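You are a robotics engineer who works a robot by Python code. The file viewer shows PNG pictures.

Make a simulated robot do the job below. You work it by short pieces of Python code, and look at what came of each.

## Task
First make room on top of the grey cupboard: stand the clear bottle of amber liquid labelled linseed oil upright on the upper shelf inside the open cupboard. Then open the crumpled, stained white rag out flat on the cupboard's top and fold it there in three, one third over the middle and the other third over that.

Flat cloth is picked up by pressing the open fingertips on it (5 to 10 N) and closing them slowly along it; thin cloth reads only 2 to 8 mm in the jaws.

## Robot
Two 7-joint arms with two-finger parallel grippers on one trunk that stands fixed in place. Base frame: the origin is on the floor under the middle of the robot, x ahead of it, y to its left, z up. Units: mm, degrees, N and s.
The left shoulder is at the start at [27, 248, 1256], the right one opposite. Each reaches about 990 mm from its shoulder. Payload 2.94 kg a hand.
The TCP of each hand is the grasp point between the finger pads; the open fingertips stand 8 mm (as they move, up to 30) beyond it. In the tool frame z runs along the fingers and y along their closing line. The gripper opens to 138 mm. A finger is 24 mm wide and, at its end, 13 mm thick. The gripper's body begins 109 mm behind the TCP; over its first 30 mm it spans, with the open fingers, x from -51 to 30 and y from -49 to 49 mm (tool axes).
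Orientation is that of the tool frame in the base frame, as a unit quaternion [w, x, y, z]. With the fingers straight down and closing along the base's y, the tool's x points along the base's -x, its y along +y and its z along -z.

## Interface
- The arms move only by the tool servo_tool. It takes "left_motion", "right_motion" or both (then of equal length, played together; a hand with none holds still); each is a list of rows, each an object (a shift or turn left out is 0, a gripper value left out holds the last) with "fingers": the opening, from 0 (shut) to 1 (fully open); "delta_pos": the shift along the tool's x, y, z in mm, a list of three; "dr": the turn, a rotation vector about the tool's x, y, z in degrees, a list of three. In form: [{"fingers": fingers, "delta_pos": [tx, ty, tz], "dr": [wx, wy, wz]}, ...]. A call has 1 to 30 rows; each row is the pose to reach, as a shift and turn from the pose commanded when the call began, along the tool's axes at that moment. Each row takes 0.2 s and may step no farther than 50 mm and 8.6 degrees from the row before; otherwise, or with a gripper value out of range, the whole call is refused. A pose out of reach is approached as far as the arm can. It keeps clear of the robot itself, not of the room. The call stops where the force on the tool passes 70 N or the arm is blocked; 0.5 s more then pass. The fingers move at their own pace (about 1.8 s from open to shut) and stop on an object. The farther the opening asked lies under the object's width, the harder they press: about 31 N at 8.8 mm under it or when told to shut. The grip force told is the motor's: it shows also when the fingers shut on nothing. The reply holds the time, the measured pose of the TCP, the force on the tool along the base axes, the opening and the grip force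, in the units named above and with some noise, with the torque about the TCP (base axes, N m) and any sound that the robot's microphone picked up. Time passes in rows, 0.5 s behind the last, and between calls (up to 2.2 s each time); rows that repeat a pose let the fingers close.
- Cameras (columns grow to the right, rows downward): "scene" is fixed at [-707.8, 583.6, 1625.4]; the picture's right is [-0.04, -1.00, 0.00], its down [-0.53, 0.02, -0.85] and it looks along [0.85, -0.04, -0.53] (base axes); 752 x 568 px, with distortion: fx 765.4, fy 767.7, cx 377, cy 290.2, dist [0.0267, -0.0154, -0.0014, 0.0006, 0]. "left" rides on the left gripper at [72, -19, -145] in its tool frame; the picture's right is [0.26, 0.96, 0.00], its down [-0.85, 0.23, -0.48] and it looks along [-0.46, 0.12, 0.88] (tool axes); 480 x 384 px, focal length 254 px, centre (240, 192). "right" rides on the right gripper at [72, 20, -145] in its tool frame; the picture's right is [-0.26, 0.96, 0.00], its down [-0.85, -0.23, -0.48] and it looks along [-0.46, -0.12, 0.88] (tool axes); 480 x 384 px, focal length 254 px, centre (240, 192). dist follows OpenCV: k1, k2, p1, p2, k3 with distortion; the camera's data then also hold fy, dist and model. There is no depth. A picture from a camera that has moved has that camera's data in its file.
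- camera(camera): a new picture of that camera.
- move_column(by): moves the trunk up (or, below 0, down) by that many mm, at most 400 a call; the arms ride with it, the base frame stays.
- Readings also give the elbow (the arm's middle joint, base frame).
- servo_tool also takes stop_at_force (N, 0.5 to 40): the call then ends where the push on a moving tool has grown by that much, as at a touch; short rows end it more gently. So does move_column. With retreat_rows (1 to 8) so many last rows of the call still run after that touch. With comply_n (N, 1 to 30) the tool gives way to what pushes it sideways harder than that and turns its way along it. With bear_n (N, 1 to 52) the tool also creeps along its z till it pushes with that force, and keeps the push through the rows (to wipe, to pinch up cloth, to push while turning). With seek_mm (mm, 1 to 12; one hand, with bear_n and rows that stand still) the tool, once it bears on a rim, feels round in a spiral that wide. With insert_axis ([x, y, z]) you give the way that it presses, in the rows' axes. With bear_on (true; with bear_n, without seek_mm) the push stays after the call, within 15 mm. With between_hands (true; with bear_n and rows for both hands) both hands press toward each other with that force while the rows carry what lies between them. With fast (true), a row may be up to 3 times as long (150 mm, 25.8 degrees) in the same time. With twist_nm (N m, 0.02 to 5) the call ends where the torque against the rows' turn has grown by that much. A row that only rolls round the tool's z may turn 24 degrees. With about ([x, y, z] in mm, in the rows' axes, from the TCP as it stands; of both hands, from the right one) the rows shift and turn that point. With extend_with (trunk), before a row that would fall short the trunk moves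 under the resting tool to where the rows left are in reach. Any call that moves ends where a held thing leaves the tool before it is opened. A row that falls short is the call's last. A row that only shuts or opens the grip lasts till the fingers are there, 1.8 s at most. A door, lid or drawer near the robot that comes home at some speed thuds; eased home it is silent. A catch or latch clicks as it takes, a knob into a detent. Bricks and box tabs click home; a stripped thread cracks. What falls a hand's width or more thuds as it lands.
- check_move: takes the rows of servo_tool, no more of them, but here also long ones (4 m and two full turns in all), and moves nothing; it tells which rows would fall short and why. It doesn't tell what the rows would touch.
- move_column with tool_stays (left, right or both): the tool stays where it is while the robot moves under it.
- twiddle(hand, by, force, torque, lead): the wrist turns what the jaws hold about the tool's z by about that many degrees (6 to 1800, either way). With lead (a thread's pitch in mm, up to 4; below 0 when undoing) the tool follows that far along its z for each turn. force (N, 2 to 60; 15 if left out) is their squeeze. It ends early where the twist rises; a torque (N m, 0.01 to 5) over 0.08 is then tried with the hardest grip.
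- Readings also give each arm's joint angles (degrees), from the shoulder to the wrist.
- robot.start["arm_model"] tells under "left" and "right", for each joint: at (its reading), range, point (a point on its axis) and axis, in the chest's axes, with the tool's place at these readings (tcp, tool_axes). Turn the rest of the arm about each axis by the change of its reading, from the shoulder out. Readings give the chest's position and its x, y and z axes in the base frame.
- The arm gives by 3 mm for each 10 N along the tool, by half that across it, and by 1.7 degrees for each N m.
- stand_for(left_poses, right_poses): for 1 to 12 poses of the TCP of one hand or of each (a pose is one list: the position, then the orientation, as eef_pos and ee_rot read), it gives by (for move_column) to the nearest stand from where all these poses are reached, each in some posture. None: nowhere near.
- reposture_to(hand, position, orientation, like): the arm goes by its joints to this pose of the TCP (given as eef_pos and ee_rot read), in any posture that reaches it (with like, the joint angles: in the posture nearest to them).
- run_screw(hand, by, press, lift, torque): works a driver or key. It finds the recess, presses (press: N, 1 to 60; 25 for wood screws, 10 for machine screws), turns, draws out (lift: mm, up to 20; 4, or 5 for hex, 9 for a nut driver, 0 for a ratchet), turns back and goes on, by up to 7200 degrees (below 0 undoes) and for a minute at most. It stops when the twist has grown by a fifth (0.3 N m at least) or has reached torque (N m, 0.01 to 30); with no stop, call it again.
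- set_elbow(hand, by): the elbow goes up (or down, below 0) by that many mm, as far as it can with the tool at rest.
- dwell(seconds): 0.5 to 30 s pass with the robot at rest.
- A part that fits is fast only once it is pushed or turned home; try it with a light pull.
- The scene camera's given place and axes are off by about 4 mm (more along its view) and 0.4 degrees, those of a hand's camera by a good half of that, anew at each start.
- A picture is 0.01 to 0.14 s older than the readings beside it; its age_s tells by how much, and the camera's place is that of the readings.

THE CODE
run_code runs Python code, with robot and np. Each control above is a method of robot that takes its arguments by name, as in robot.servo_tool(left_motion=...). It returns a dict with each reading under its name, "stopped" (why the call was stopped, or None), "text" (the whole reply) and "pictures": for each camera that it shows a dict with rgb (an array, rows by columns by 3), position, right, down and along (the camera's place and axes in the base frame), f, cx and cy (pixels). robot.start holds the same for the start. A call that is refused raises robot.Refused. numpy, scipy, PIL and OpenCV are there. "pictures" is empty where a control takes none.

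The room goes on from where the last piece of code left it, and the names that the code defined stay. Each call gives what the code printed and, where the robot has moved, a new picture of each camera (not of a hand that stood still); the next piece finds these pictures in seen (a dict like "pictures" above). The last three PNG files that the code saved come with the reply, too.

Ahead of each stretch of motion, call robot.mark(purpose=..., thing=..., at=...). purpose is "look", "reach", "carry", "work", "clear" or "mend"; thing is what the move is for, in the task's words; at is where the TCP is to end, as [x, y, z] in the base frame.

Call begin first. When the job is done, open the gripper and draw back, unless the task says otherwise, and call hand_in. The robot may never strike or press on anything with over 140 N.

Request:
begin()

```text
The code runs in /workdir/runs/start0.
t: 0.0
left_eef_pos: [485.1, 506.9, 1234.3]
left_ee_rot: [0.0, 0.001, 1.0, 0.0]
left_ft_force: [0.2, 0.8, 0.1]
left_wrist_torque: [0.01, -0.02, 0.04]
left_width: 138.3
left_finger_force: 0.0
left_joint angles: [-26.0, 129.4, 37.0, 94.7, 126.3, -89.2, 19.0]
left_elbow: [127.8, 532.7, 1477.2]
right_eef_pos: [544.3, 78.5, 1173.6]
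right_ee_rot: [0.0, 0.0, 1.0, 0.0]
right_ft_force: [-0.8, -0.2, -0.3]
right_wrist_torque: [0.04, 0.0, 0.0]
right_width: 138.0
right_finger_force: 0.1
right_joint angles: [112.5, 29.3, -85.8, 68.3, -65.8, 89.8, -119.1]
right_elbow: [407.4, -246.3, 1419.7]
trunk travel left (down, up): [-425.0, 309.0]
chest position: [15.7, 0.1, 1253.9]
chest axes: [[0.999, -0.0002, -0.045], [0.0002, 1.0, -0.0004], [0.045, 0.0004, 0.999]]
at 0 s; pictures: scene, right, left
```

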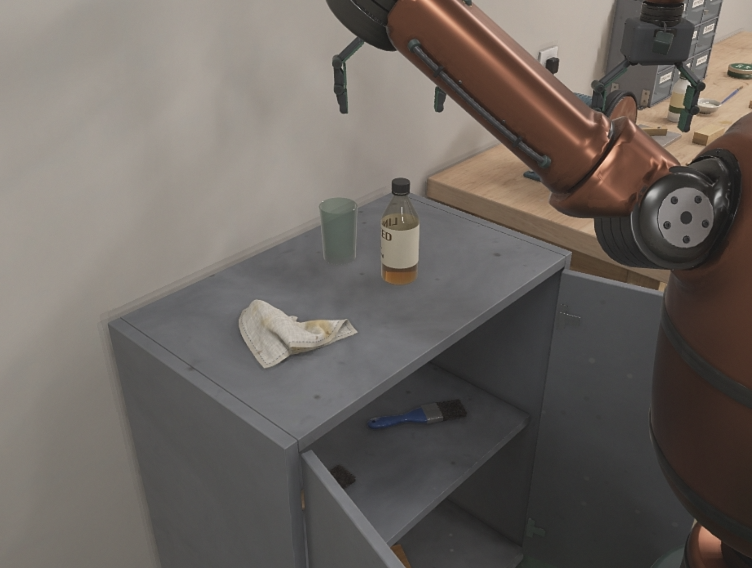

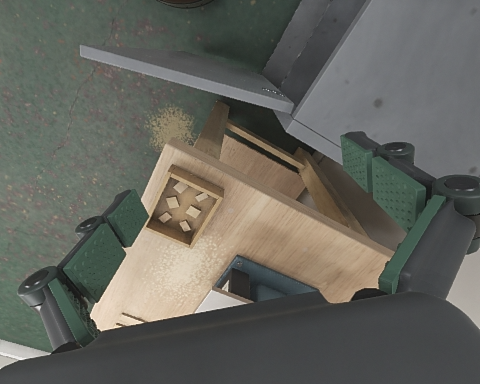

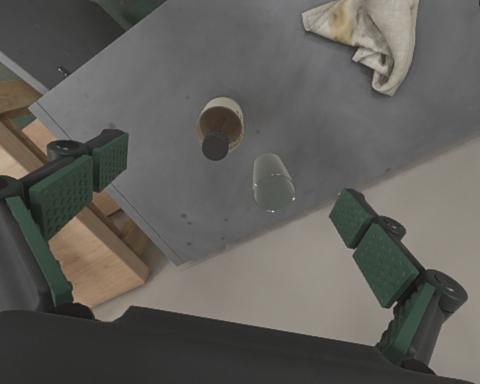

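```python
import numpy as np, cv2, json
from PIL import Image
S=robot.start
print(S.keys())
for k,v in S['pictures'].items():
    print(k,{a:(b if a!='rgb' else b.shape) for a,b in v.items()})
print(json.dumps(S['arm_model'],default=lambda o:np.asarray(o).tolist()))
P0=S['pictures']
def save(img,name,box=None,s=2):
    im=Image.fromarray(np.asarray(img))
    if box: im=im.crop(box)
    im=im.resize((int(im.width*s),int(im.height*s)),Image.BICUBIC); im.save(name)
save(P0['scene']['rgb'],'s.png',None,2)
save(P0['left']['rgb'],'l.png',None,3)
save(P0['right']['rgb'],'r.png',None,3)
```

```text
dict_keys(['stopped', 'text', 't', 'left_eef_pos', 'left_ee_rot', 'left_ft_force', 'left_wrist_torque', 'left_width', 'left_finger_force', 'left_joint angles', 'left_elbow', 'right_eef_pos', 'right_ee_rot', 'right_ft_force', 'right_wrist_torque', 'right_width', 'right_finger_force', 'right_joint angles', 'right_elbow', 'trunk travel left (down, up)', 'chest position', 'chest axes', 'pictures', 'arm_model'])
scene {'position': array([-707.8,  583.6, 1625.4]), 'right': array([-0.0423, -0.9991,  0.    ]), 'down': array([-0.5306,  0.0225, -0.8473]), 'along': array([ 0.8466, -0.0359, -0.5311]), 'f': 765.4, 'cx': 377.0, 'cy': 290.2, 'fy': 767.7, 'dist': array([ 0.0267, -0.0154, -0.0014,  0.0006,  0.    ]), 'model': 'radial', 'age_s': 0.026, 'rgb': (568, 752, 3)}
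right {'position': array([ 472.2,   97.9, 1318.3]), 'right': array([ 0.2626,  0.9649, -0.0019]), 'down': array([ 0.8495, -0.2302,  0.4748]), 'along': array([ 0.4578, -0.1263, -0.8801]), 'f': 254.5, 'cx': 240.0, 'cy': 192.0, 'age_s': 0.027, 'rgb': (384, 480, 3)}
left {'position': array([ 414.5,  488.3, 1380. ]), 'right': array([-2.614e-01,  9.653e-01,  4.000e-04]), 'down': array([0.8492, 0.2297, 0.4755]), 'along': array([ 0.4589,  0.1246, -0.8797]), 'f': 254.5, 'cx': 240.0, 'cy': 192.0, 'age_s': 0.025, 'rgb': (384, 480, 3)}
{"left": {"at": [-25.96, 129.44, 37.03, 94.66, 126.25, -89.2, 19.03], "range": [[-66.0, 170.0], [-23.0, 147.0], [-147.0, 147.0], [2.0, 144.0], [-164.0, 164.0], [-115.0, 115.0], [-172.0, 172.0]], "point": [[19.6, 174.4, 0.2], [10.0, 247.7, 2.3], [28.6, 335.7, 69.6], [102.4, 532.7, 229.1], [214.7, 520.7, 251.4], [458.1, 506.1, 259.2], [460.6, 506.2, 204.2]], "axis": [[0.0001, -0.9552, -0.2959], [0.8992, 0.1296, -0.4178], [-0.1655, -0.7834, -0.5991], [0.2184, 0.5633, -0.7969], [-0.9451, 0.3255, -0.0289], [-0.3252, -0.9455, -0.0154], [-0.0455, -0.0006, 0.999]], "slides": [false, false, false, false, false, false, false], "tcp": [469.8, 506.3, 2.4], "tool_axes": [[-0.999, -0.0006, -0.0455], [-0.0006, 1.0, 0.0006], [0.0455, 0.0006, -0.999]]}, "right": {"at": [112.5, 29.26, -85.78, 68.33, -65.84, 89.81, -119.14], "range": [[-66.0, 170.0], [-23.0, 147.0], [-147.0, 147.0], [2.0, 144.0], [-164.0, 164.0], [-115.0, 115.0], [-172.0, 172.0]], "point": [[19.6, -175.5, 0.0], [39.7, -240.5, 28.8], [141.2, -250.5, 76.0], [383.2, -243.1, 181.3], [461.6, -160.5, 197.5], [518.8, 76.6, 199.4], [521.3, 76.7, 144.4]], "axis": [[-0.0001, -0.9555, 0.2951], [0.383, -0.2726, -0.8826], [0.9033, -0.0894, 0.4196], [-0.3962, 0.2013, 0.8958], [0.4865, 0.8735, 0.0188], [-0.8726, 0.4869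, -0.0385], [0.0444, 0.0007, -0.999]], "slides": [false, false, false, false, false, false, false], "tcp": [530.2, 76.8, -57.4], "tool_axes": [[-0.999, 0.0, -0.0444], [-0.0001, 1.0, 0.0007], [0.0444, 0.0007, -0.999]]}}
at 0 s; pictures: s.png, l.png, r.png
```

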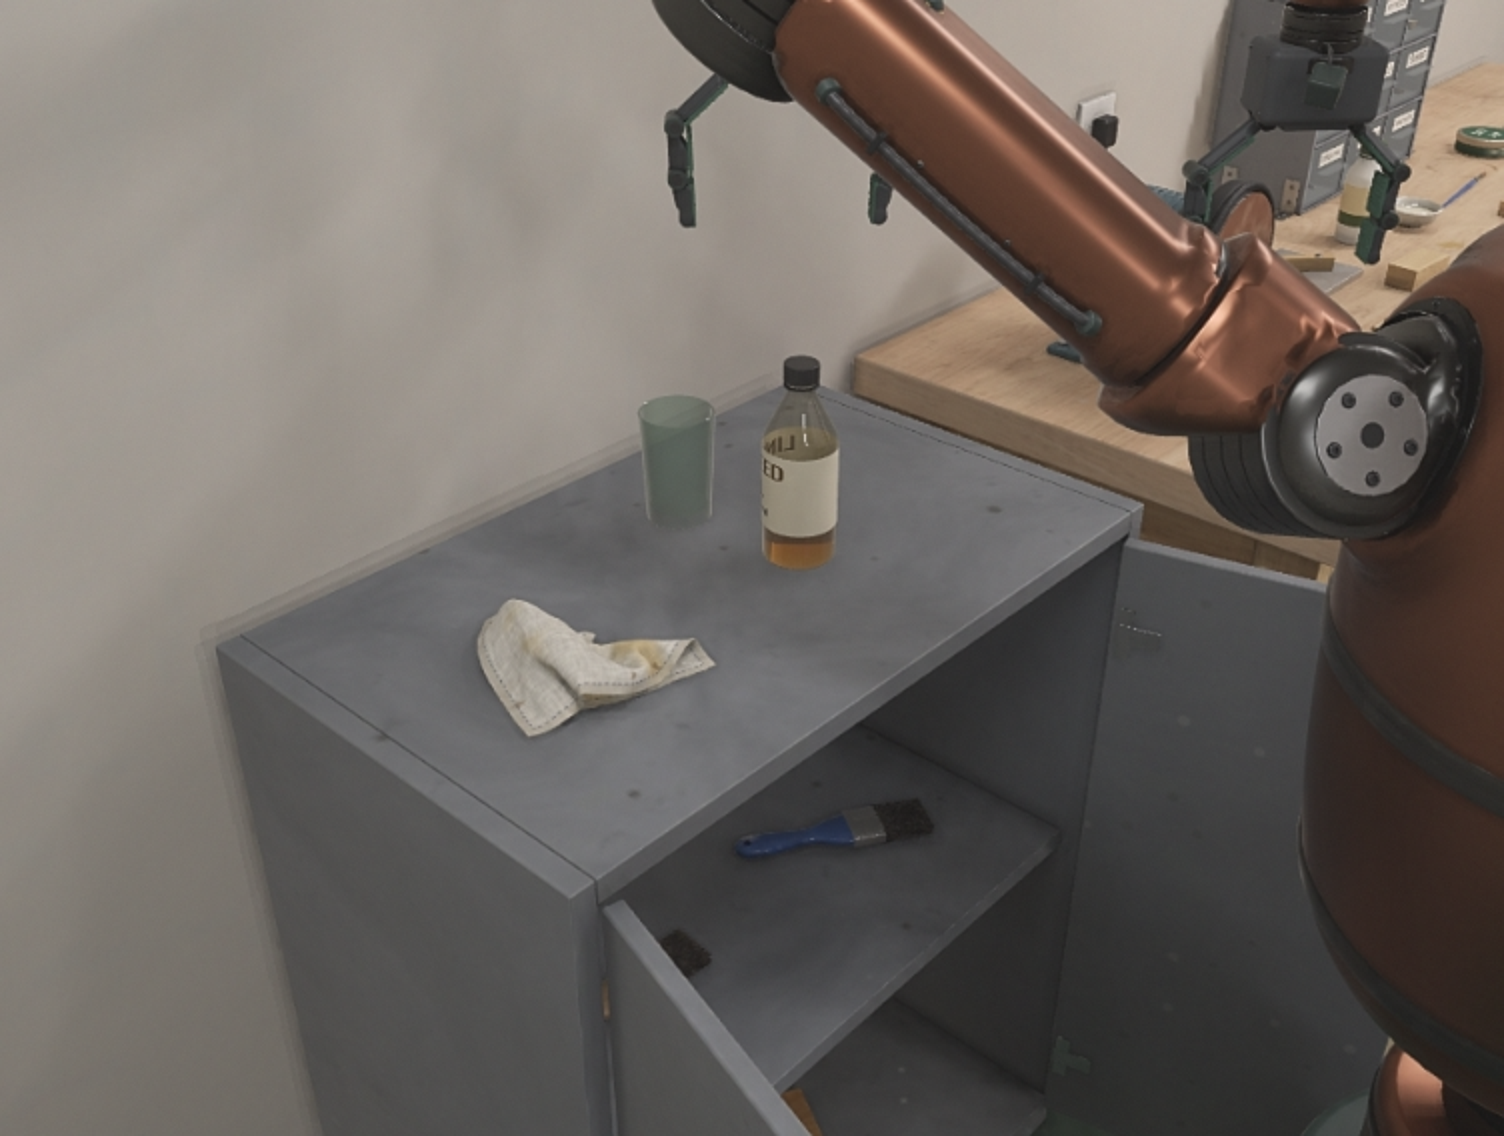

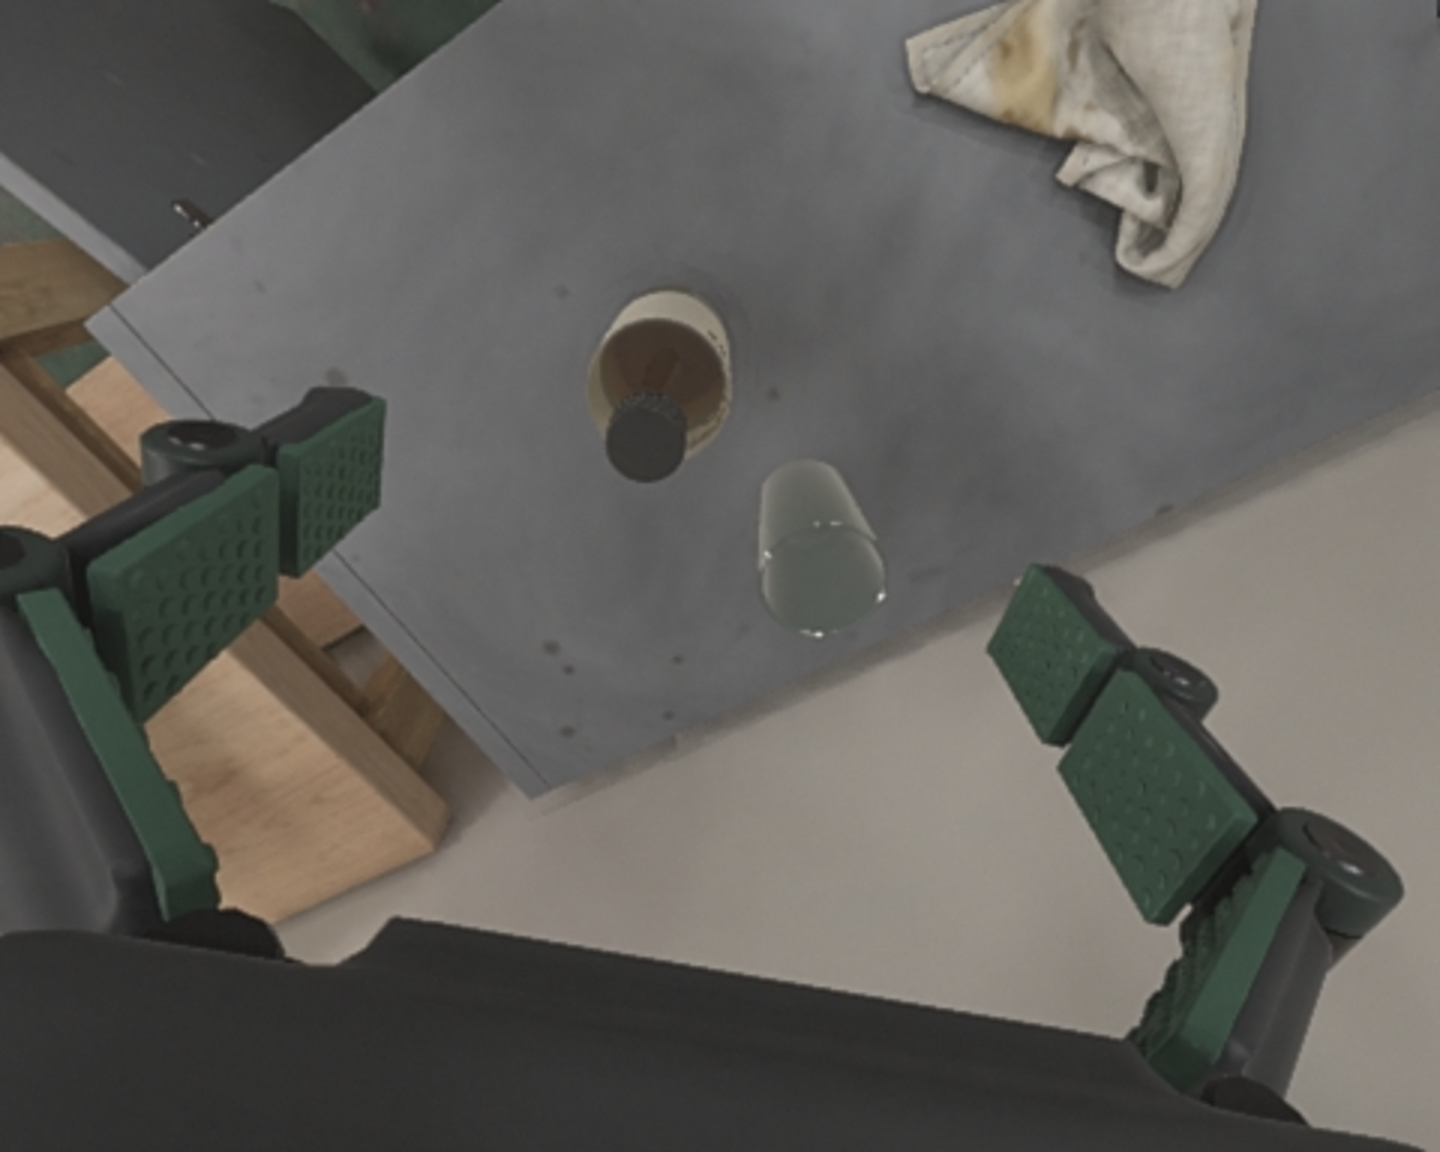

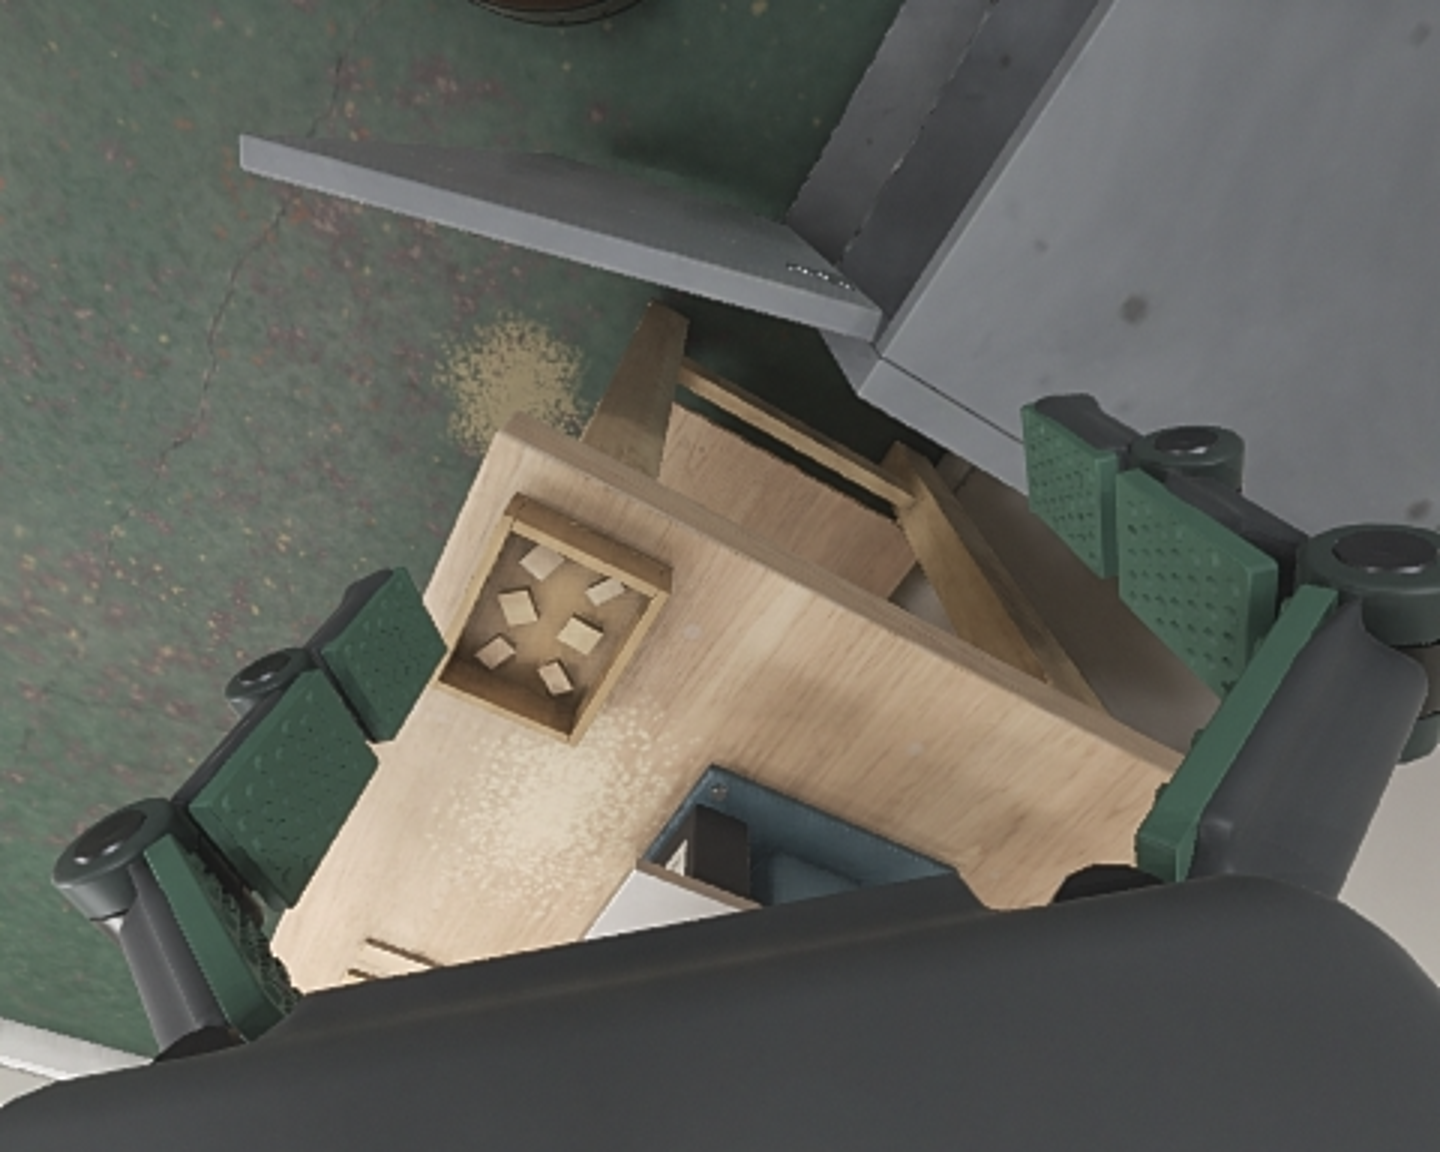

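```python
from scipy.spatial.transform import Rotation as Rot
np.set_printoptions(precision=1,suppress=True,linewidth=150)
def ray(c,u,v):
    fy=c.get('fy',c['f'])
    if 'dist' in c:
        K=np.array([[c['f'],0,c['cx']],[0,fy,c['cy']],[0,0,1]])
        x,y=cv2.undistortPoints(np.array([[[u,v]]],float),K,np.asarray(c['dist'],float))[0,0]
    else: x,y=(u-c['cx'])/c['f'],(v-c['cy'])/fy
    d=np.asarray(c['along'])+x*np.asarray(c['right'])+y*np.asarray(c['down'])
    return np.asarray(c['position'],float),d/np.linalg.norm(d)
def proj(c,p):
    p=np.atleast_2d(np.asarray(p,float))-c['position']
    q=np.stack([p@c['right'],p@c['down'],p@c['along']],1)
    fy=c.get('fy',c['f'])
    K=np.array([[c['f'],0,c['cx']],[0,fy,c['cy']],[0,0,1]])
    r=cv2.projectPoints(q.reshape(-1,1,3),np.zeros(3),np.zeros(3),K,np.asarray(c.get('dist',np.zeros(5)),float))[0].reshape(-1,2)
    return r
def onz(c,u,v,z):
    o,d=ray(c,u,v); return o+d*(z-o[2])/d[2]
def tri(*obs):
    A=np.zeros((3,3));b=np.zeros(3);rs=[]
    for c,u,v in obs:
        o,d=ray(c,u,v);M=np.eye(3)-np.outer(d,d);A+=M;b+=M@o;rs.append((o,M))
    p=np.linalg.solve(A,b)
    return p,[round(float(np.linalg.norm(M@(p-o))),1) for o,M in rs]
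sc,lc,rc=P0['scene'],P0['left'],P0['right']
print('front right corner',tri((sc,1141/2,505/2),(lc,86/3,322/3),(rc,859/3,394/3)))
print('front right corner lr',tri((lc,86/3,322/3),(rc,859/3,394/3)))
print('spot',tri((sc,994/2,510/2),(lc,336/3,376/3),(rc,1134/3,308/3)))
print('spot2',tri((sc,874/2,558/2),(lc,562/3,291/3),(rc,1421/3,33/3)))
print('spot3',tri((sc,723/2,548/2),(lc,773/3,394/3)))
print('spot4',tri((sc,424/2,551/2),(lc,1164/3,510/3)))
print('cap',tri((sc,802/2,363/2),(lc,646/3,442/3)))
print('glass top',tri((sc,677/2,411/2),(lc,823/3,580/3)))
print('rag corner',tri((sc,715/2,664/2),(lc,906/3,42/3)))
print('rag corner',tri((sc,694/2,640/2),(lc,916/3,92/3)))
save(sc['rgb'],'s.png',(220,280,380,380),8)
save(sc['rgb'],'s2.png',(300,160,440,300),8)
```

```text
front right corner (array([600.4, 140.9, 888.2]), [7.0, 7.8, 3.4])
front right corner lr (array([597.4, 141.4, 902.2]), [1.7, 1.7])
spot (array([593.4, 289.7, 889.5]), [5.6, 6.5, 3.9])
spot2 (array([504.6, 418.4, 889.9]), [3.7, 4.7, 3.1])
spot3 (array([534.1, 558.6, 882.7]), [1.7, 1.7])
spot4 (array([539. , 843. , 885.7]), [2.5, 2.5])
cap (array([ 520.3,  487.5, 1076.4]), [2.2, 2.2])
glass top (array([603.3, 601. , 993. ]), [0.3, 0.3])
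rag corner (array([334.4, 570.3, 890.3]), [1.6, 1.6])
rag corner (array([355.3, 584.8, 899.9]), [4.2, 4.2])
at 0 s; pictures: s.png, s2.png
```

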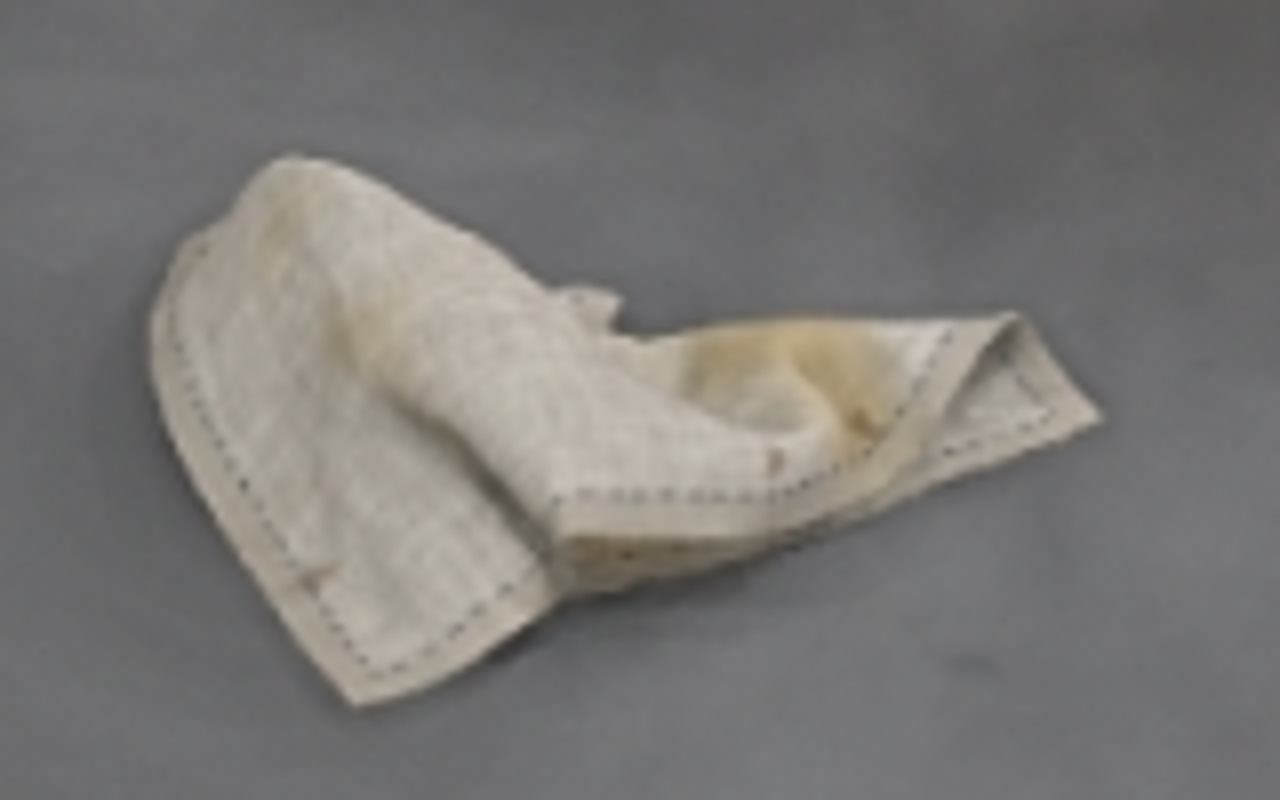

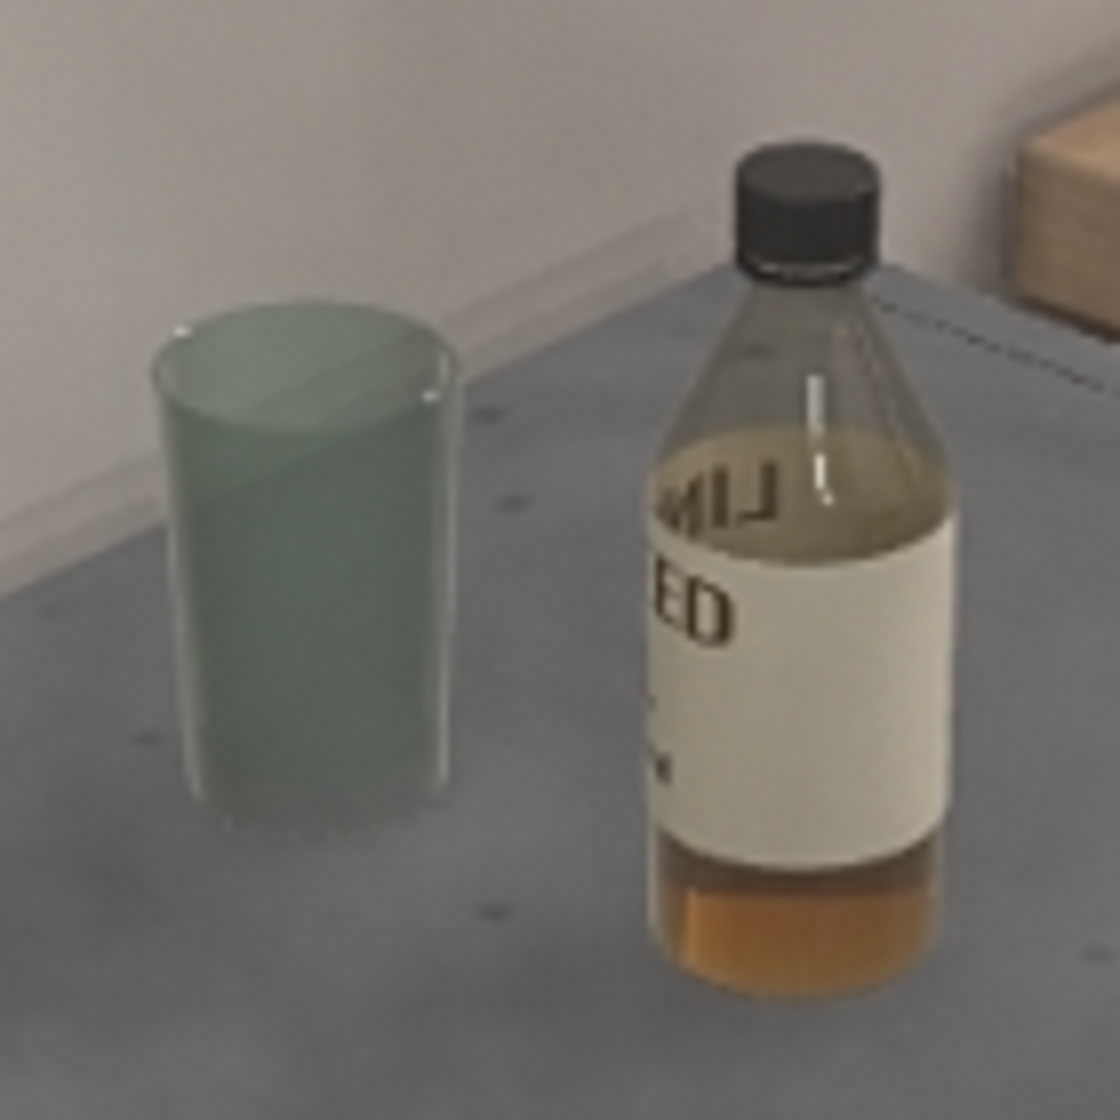

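```python
for z in (885,900):
    print('z',z)
    for n,(u,v) in dict(BL=(217,648),FL=(572,897),FL2=(597,881),FR=(1141,505),BR=(787,383)).items(): print(n,onz(sc,u/2,v/2,z))
    for n,(u,v) in dict(FR=(86,322),BR=(533,798),F=(500,0),B=(1440,388)).items(): print('l',n,onz(lc,u/3,v/3,z))
    for n,(u,v) in dict(FR=(859,394),F=(1113,0),doorend=(242,168),doorend2=(241,135)).items(): print('r',n,onz(rc,u/3,v/3,z))
def enh(img,lo=None,hi=None):
    a=np.asarray(img).astype(float)
    lo=np.percentile(a,1) if lo is None else lo; hi=np.percentile(a,99) if hi is None else hi
    return np.clip((a-lo)/(hi-lo)*255,0,255).astype(np.uint8)
save(enh(sc['rgb'],30,140),'s.png',(280,230,600,568),4)
save(enh(sc['rgb'],60,160),'s2.png',(90,160,590,470),3)
save(enh(lc['rgb'],60,160),'l.png',None,3)
```

```text
z 885
BL [383.7 993.6 885. ]
FL [ 70.9 675.4 885. ]
FL2 [ 85.9 659.  885. ]
FR [595.4 146.6 885. ]
BR [894.5 477.9 885. ]
l FR [602.1 129.1 885. ]
l BR [928.4 458.2 885. ]
l F [372.  357.7 885. ]
l B [416.1 974.3 885. ]
r FR [604.4 143.4 885. ]
r F [455.4 288.1 885. ]
r doorend [ 410.8 -134.5  885. ]
r doorend2 [ 397.9 -127.1  885. ]
z 900
BL [361.6 985.3 900. ]
FL [ 55.1 673.5 900. ]
FL2 [ 69.8 657.4 900. ]
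FR [569.  155.5 900. ]
BR [862. 480. 900.]
l FR [596.4 140.  900. ]
l BR [912.8 459.1 900. ]
l F [373.3 361.6 900. ]
l B [416.1 959.6 900. ]
r FR [599.8 141.8 900. ]
r F [456.  281.5 900. ]
r doorend [ 412.9 -126.4  900. ]
r doorend2 [ 400.5 -119.3  900. ]
at 0 s; pictures: s.png, s2.png, l.png
```

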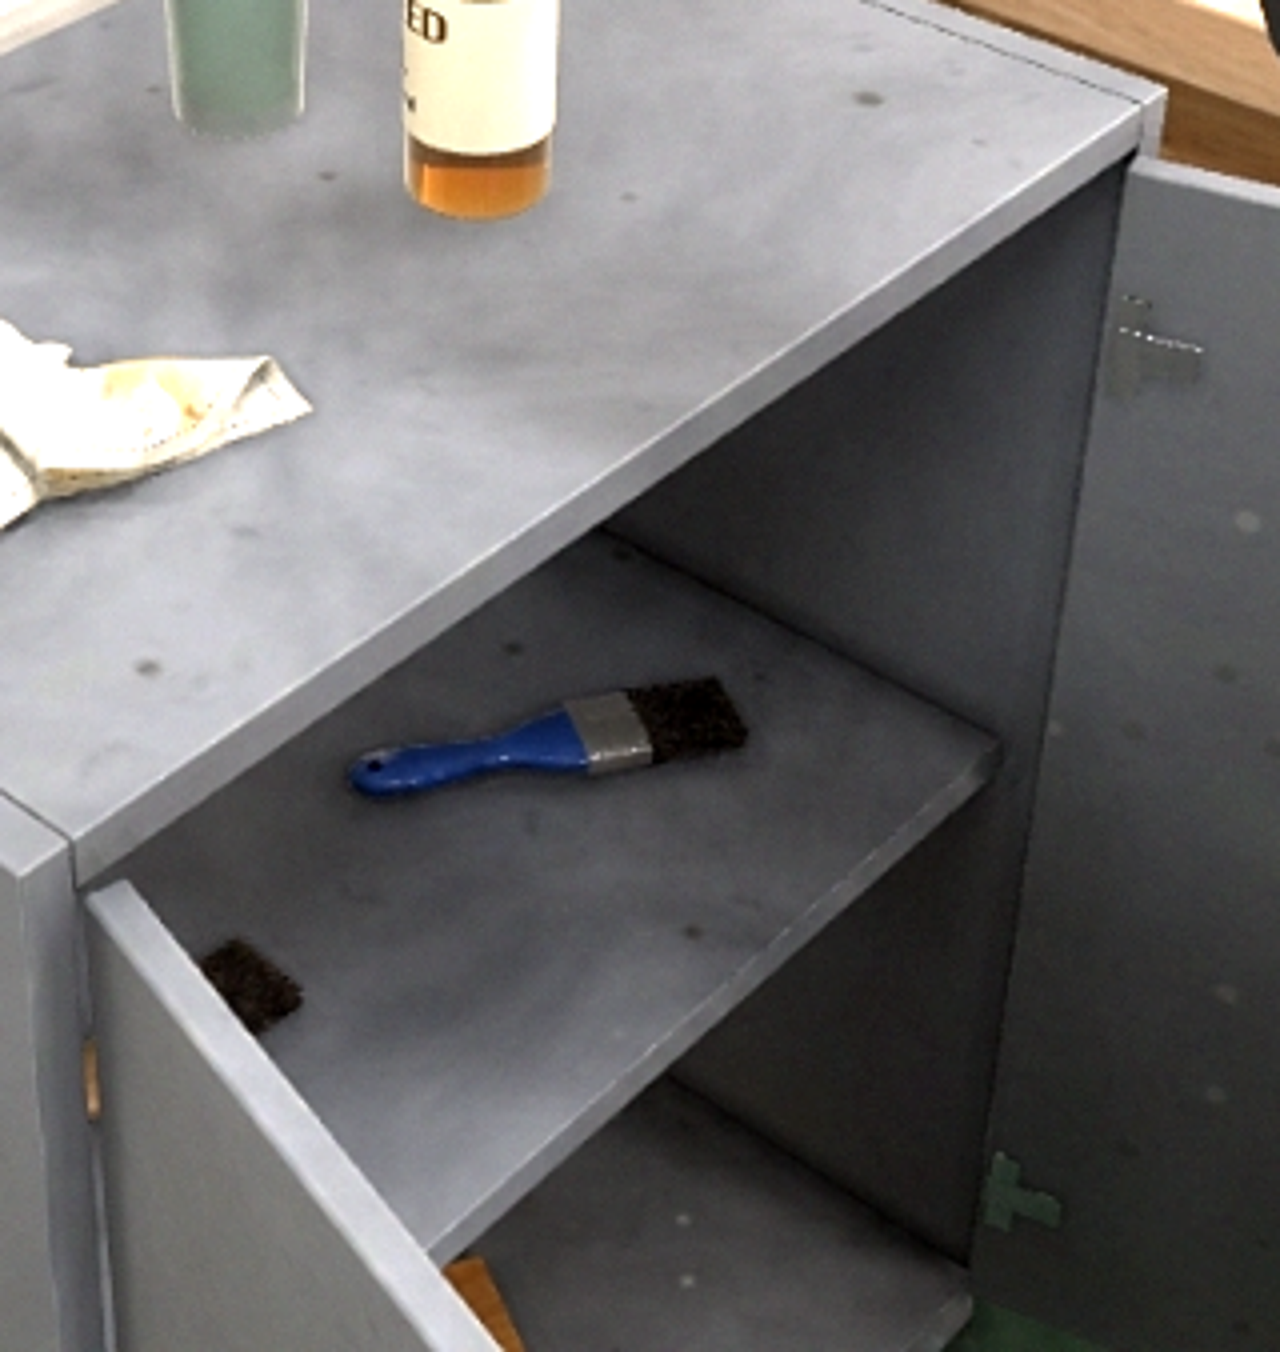

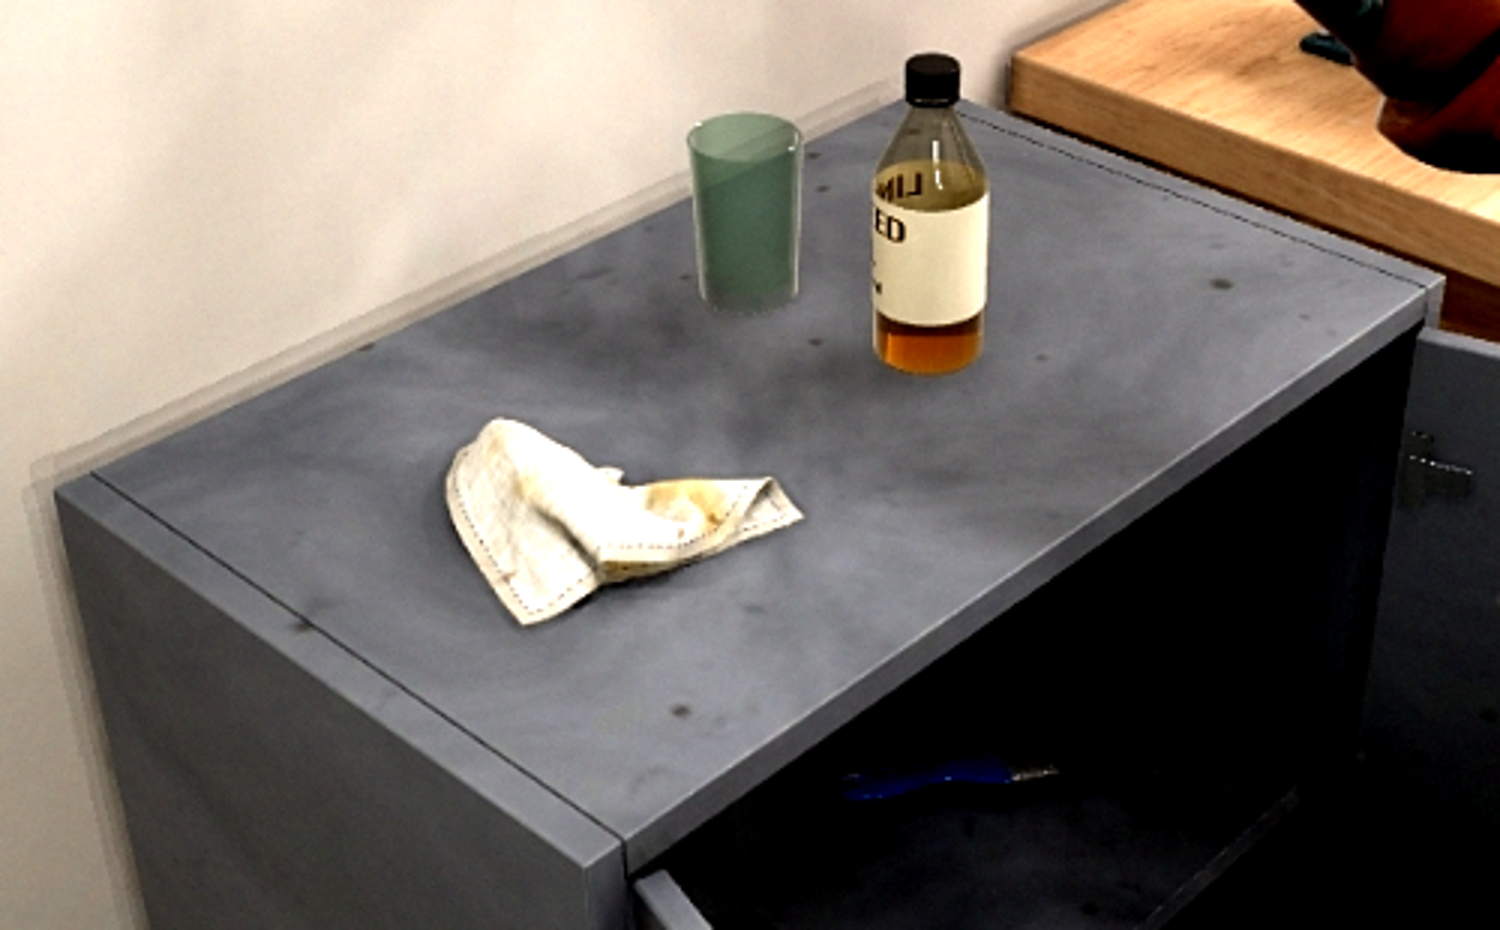

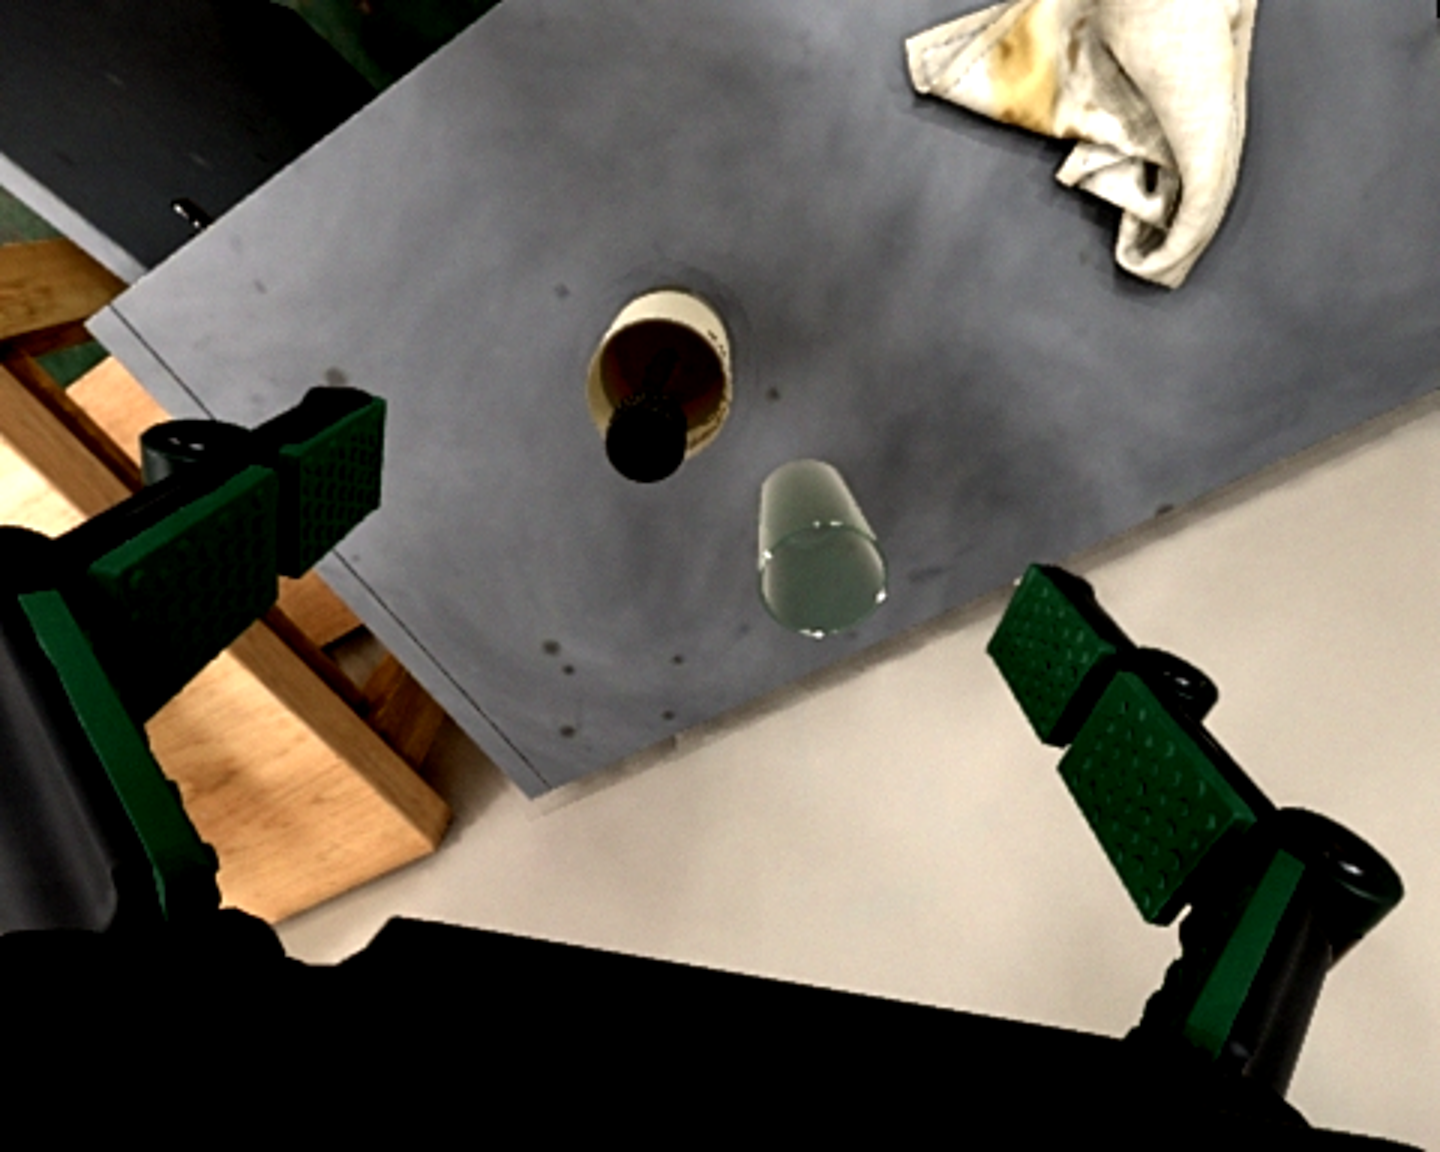

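```python
from scipy.optimize import least_squares
def q2R(q): return Rot.from_quat([q[1],q[2],q[3],q[0]]).as_matrix()
def R2q(R):
    x,y,z,w=Rot.from_matrix(R).as_quat(); return [float(w),float(x),float(y),float(z)]
def adj(c,p):
    c2=dict(c); M=np.stack([c['right'],c['down'],c['along']],1)
    U,_,Vt=np.linalg.svd(M); M=U@Vt
    M2=M@Rot.from_rotvec(np.radians(p[3:6])).as_matrix()
    c2['position']=np.asarray(c['position'])+M@p[:3]
    c2['right'],c2['down'],c2['along']=M2.T
    return c2
def s3(u,v): return (90+u/3,160+v/3)
def d3(u,v): return (u/3,v/3)
cams0={'s':sc,'l':lc,'r':rc}
obs={ 'FR':dict(s=s3(1445,277),l=d3(86,322),r=d3(859,394)),
 'FR2':dict(s=s3(1426,288),l=d3(110,305),r=d3(882,356)),
 'sp1':dict(s=s3(1221,284),l=d3(336,376),r=d3(1134,308)),
 'sp2':dict(s=s3(1041,357),l=d3(562,291),r=d3(1421,33)),
 'sp3':dict(s=s3(815,342),l=d3(773,394)),
 'sp4':dict(s=s3(366,347),l=d3(1164,510)),
 'sp5':dict(s=s3(1304,317),l=d3(260,287),r=d3(1041,245)),
 'sp6':dict(s=s3(823,188),l=d3(678,659)),
 'sp7':dict(s=s3(813,155),l=d3(669,715)),
 'sp8':dict(s=s3(913,131),l=d3(568,731)),
 'sp9':dict(s=s3(590,275),l=d3(927,573)),
 'sp10':dict(s=s3(1165,198),l=d3(355,558),r=d3(1420,510)),
}
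names=list(obs)
# rectangle: FR, yaw, W, D
def res(x):
    cs={k:adj(cams0[k],x[i*6:i*6+6]) for i,k in enumerate('slr')}
    z=x[18]; r=[]
    r+=list(x[0:6]/np.array([3,3,6,.3,.3,.3]))+list(x[6:12]/np.array([1.8,1.8,3,.25,.25,.25]))+list(x[12:18]/np.array([1.8,1.8,3,.25,.25,.25]))
    for i,n in enumerate(names):
        p=[x[22+2*i],x[23+2*i],z]
        for k,uv in obs[n].items(): r+=list((proj(cs[k],p)[0]-uv)/0.6)
    a=np.radians(x[19]); e1=np.array([np.cos(a),np.sin(a),0]); e2=np.array([-np.sin(a),np.cos(a),0])
    FR=np.array([x[22],x[23],z])
    r+=list((proj(cs['s'],FR+e2*x[20])[0]-s3(584,867))/0.6)
    r+=list((proj(cs['s'],FR+e2*x[20]+e1*x[21])[0]-s3(54,493))/0.6)
    r+=list((proj(cs['l'],FR+e1*x[21])[0]-d3(533,798))/0.6)
    for P,uv in (([485.1,506.9+75,1226],(688/2,226/2)),([485.1,506.9-75,1226],(878/2,223/2)),([544.3,78.5-75,1165.5],(1369/2,262/2))):
        r+=list((proj(cs['s'],np.array(P)+[-8,0,0])[0]-uv)/2.5)
    return np.array(r)
x0=np.r_[np.zeros(18),890,45,750,450,np.concatenate([onz(lc,*obs[n]['l'],890)[:2] for n in names])]
o=least_squares(res,x0)
np.set_printoptions(precision=2)
print(o.x[:22]); print(o.x[22:24]); print(o.fun)
cov=np.linalg.inv(o.jac.T@o.jac); print(np.sqrt(np.diag(cov))[:24])
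```

```text
[ 19.52  -0.62 -27.3    0.37  -0.48  -0.46   0.21  -1.63 -18.86   1.37   0.63  -0.49  13.49  -1.97  29.81   5.84  -3.86   3.43 911.99  45.44 745.56
 448.2 ]
[570.51 140.82]
[  6.51  -0.21  -4.55   1.25  -1.61  -1.55   0.12  -0.9   -6.29   5.47   2.54  -1.97   7.49  -1.09   9.94  23.35 -15.44  13.71   0.88   3.     0.54
  -7.39   6.27   6.36   2.14   2.95   0.41  -7.38   5.23   6.32   9.63   0.18  -8.84  -1.51  13.4    0.12  13.5   -6.88 -16.58  10.29  12.7   -9.04
   0.3   -0.59   0.39  -0.19  -0.49  -1.13  -0.36  -0.83   4.76  -0.44  -3.45  -1.37   6.43   0.33   0.11   0.3    0.07   0.2    0.14   0.39   0.09
   0.27  -0.2    0.77  -0.31   0.37   1.18  -1.02   1.42  -0.07 -31.99   0.27  33.01   7.9  -45.73  -2.8    0.56   2.67   0.4   -2.03  -2.07   0.59
  -0.38   1.14  -1.51   1.43  -3.54   1.54]
[2.61 2.4  4.76 0.1  0.11 0.11 1.54 1.54 1.96 0.17 0.16 0.15 1.51 1.57 2.22 0.21 0.21 0.19 2.55 0.15 3.07 2.48 2.28 1.73]
at 0 s; pictures: none, as the robot has not moved
```

```python
obs['sp10'].pop('r')
o=least_squares(res,x0)
print(o.x[:22]); print(o.x[22:24]); print(o.fun)
cov=np.linalg.inv(o.jac.T@o.jac); print(np.sqrt(np.diag(cov))[:24])
```

```text
[  2.31  -0.59  -0.66   0.47   0.02   0.07   0.8    0.31   2.32  -0.13   0.09   0.09   0.37  -0.38  -0.4    0.11   0.04   0.17 899.23  45.03 749.82
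 447.31]
[598.2  143.23]
[ 0.77 -0.2  -0.11  1.57  0.07  0.22  0.44  0.17  0.77 -0.5   0.35  0.37  0.21 -0.21 -0.13  0.44  0.15  0.69 -0.86 -0.75 -0.21  0.72 -0.05 -0.99
 -0.05 -0.09  0.18 -0.54  0.03  0.43  0.42  0.64  0.29  0.74 -0.16 -0.28  0.35  0.82 -0.06 -0.11  0.41  0.41  0.17 -0.05  0.18  0.03 -0.41 -0.29
 -0.41 -0.35 -0.03 -0.15  0.34 -0.32 -0.18  0.22 -0.18  0.21 -0.22  0.06 -0.19  0.03 -0.21 -0.05 -0.32  0.11 -0.34 -0.04  0.88 -0.47  1.01  0.11
  0.44 -0.29  0.44 -0.05  0.47  0.61 -0.38 -0.7  -1.04 -0.13  0.24  0.22 -0.13  0.24 -0.89 -0.13]
[2.61 2.39 4.76 0.1  0.11 0.12 1.54 1.55 2.01 0.18 0.16 0.15 1.55 1.58 2.29 0.22 0.21 0.19 2.63 0.15 3.15 2.52 2.46 1.79]
at 0 s; pictures: none, as the robot has not moved
```

```python
CAL={'scene':o.x[0:6].copy(),'left':o.x[6:12].copy(),'right':o.x[12:18].copy()}
def C(pics,k): return adj(pics[k],CAL[k])
scA,lcA,rcA=C(P0,'scene'),C(P0,'left'),C(P0,'right')
Q=Rot.from_euler('z',45,degrees=True).as_matrix()
def toC(p): return np.asarray(p,float)@Q
def toB(p): return np.asarray(p,float)@Q.T
def onplane(c,u,v,axis,val):
    o_,d=ray(c,u,v); o_=toC(o_); d=toC(d); return o_+d*(val-o_[axis])/d[axis]
np.set_printoptions(precision=1)
def s4(u,v): return (280+u/4,230+v/4)
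print('FR',toC([598.2,143.2,899]))
print('inner FR',onplane(scA,*s3(1426,288),2,899.5),'inner FL',onplane(scA,*s3(624,842),2,899.5))
print('top underside',onplane(scA,*s4(1138,145),1,-303),onplane(scA,*s4(78,886),0,524))
p=onplane(scA,*s4(997,742),1,-303);print('shelf corner',p, onplane(scA,*s4(997,772),1,-303),onplane(scA,*s4(605,528),1,-303))
print('lower shelf',onplane(scA,*s4(970,1272),1,-303),onplane(scA,*s4(668,1078),1,-303))
zs=p[2]
print('shelf front edge',onplane(scA,*s4(428,1248),2,zs),onplane(scA,*s4(800,920),2,zs))
for n,uv in dict(h=(348,775),h2=(380,797),b1=(720,680),b2=(747,745),f=(590,772),k1=(302,998),k2=(258,1033),k3=(235,938),k4=(203,965)).items(): print(n,onplane(scA,*s4(*uv),2,zs+8))
print('spot shelf',tri((scA,*s4(692,932)),(rcA,*d3(1005,62))),toC(tri((scA,*s4(692,932)),(rcA,*d3(1005,62)))[0]))
print('shelf r', onplane(rcA,*d3(845,255),1,-303), onplane(rcA,*d3(845,255),2,zs),onplane(rcA,*d3(993,0),2,zs))
print('left door',[onplane(scA,*s4(*uv),2,880) for uv in ((130,882),(88,897),(530,1350),(490,1350))])
print('right door',[onplane(rcA,*d3(*uv),2,880) for uv in ((241,135),(242,168),(882,310))])
def s8(u,v): return (300+u/8,160+v/8)
p,e=tri((scA,*s8(808,172)),(lcA,*d3(646,442)));print('cap',p,toC(p),e)
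bo=toC(p)
for n,uv in dict(l=(648,700),r=(953,700),capl=(735,220),capr=(881,220)).items():
    o_,d=ray(scA,*s8(*uv)); n_=np.cross(d,[0,0,1]); n_/=np.linalg.norm(n_); print(n,(p-o_)@n_)
print('base front',onplane(scA,*s8(797,997),2,900))
for uv in ((800,868),(800,565)):
    o_,d=ray(scA,*s8(*uv)); t=(np.linalg.norm((p-o_)[:2])-36)/np.linalg.norm(d[:2]); print('label z',(o_+t*d)[2])
p,e=tri((scA,*s8(307,366)),(lcA,*d3(823,580)));print('glass',p,toC(p),e)
def r8(u,v): return (220+u/8,280+v/8)
for n,uv in dict(c1=(355,708),c2=(1103,418),c3=(560,600),l=(150,330),t=(290,157),c4=(622,297)).items(): print(n,onplane(scA,*r8(*uv),2,903))
```

```text
FR [ 524.2 -321.7  899. ]
inner FR [ 523.8 -299.   899.5] inner FL [523.2 404.9 899.5]
top underside [ 524.4 -303.   874.7] [524.  402.9 877.7]
shelf corner [ 557.  -303.   473.1] [ 554.5 -303.   452.3] [ 842.8 -303.   478.6]
lower shelf [ 527.1 -303.    55. ] [ 768.3 -303.    52.9]
shelf front edge [557.2 180.2 473.1] [ 555.7 -112.4  473.1]
h [803.  -27.4 481.1]
h2 [777.7 -26.2 481.1]
b1 [ 700.1 -232.3  481.1]
b2 [ 654.6 -197.4  481.1]
f [ 705.4 -120.2  481.1]
k1 [705.2 111.2 481.1]
k2 [705.  143.3 481.1]
k3 [760.3 104.2 481.1]
k4 [758.9 129.  481.1]
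spot shelf (array([460.1, 372.6, 479.1]), [0.0, 0.0]) [588.8 -61.8 479.1]
shelf r [ 1311.6  -303.  -3759.3] [ 554.4 -270.5  473.1] [550.8 -29.6 473.1]
left door [array([510.2, 391. , 880. ]), array([515.6, 405.8, 880. ]), array([282.3, 445.6, 880. ]), array([290.9, 453.5, 880. ])]
right door [array([ 189.4, -370.1,  880. ]), array([ 193.3, -384.5,  880. ]), array([ 515. , -280.6,  880. ])]
cap [ 515.9  487.3 1091.3] [ 709.4  -20.3 1091.3] [0.1, 0.1]
l 34.261438873266734
r -35.02840961039943
capl 15.606599655396257
capr -16.08127697563324
base front [691.   0. 900.]
label z 938.9477138802121
label z 1014.8679398552379
glass [ 596.3  597.8 1009.7] [ 844.3    1.1 1009.7] [0.1, 0.1]
c1 [677.9 333.3 903. ]
c2 [639.  164.9 903. ]
c3 [674.8 283.1 903. ]
l [810.1 277.5 903. ]
t [841.1 213.4 903. ]
c4 [745.8 201.6 903. ]
at 0 s; pictures: none, as the robot has not moved
```

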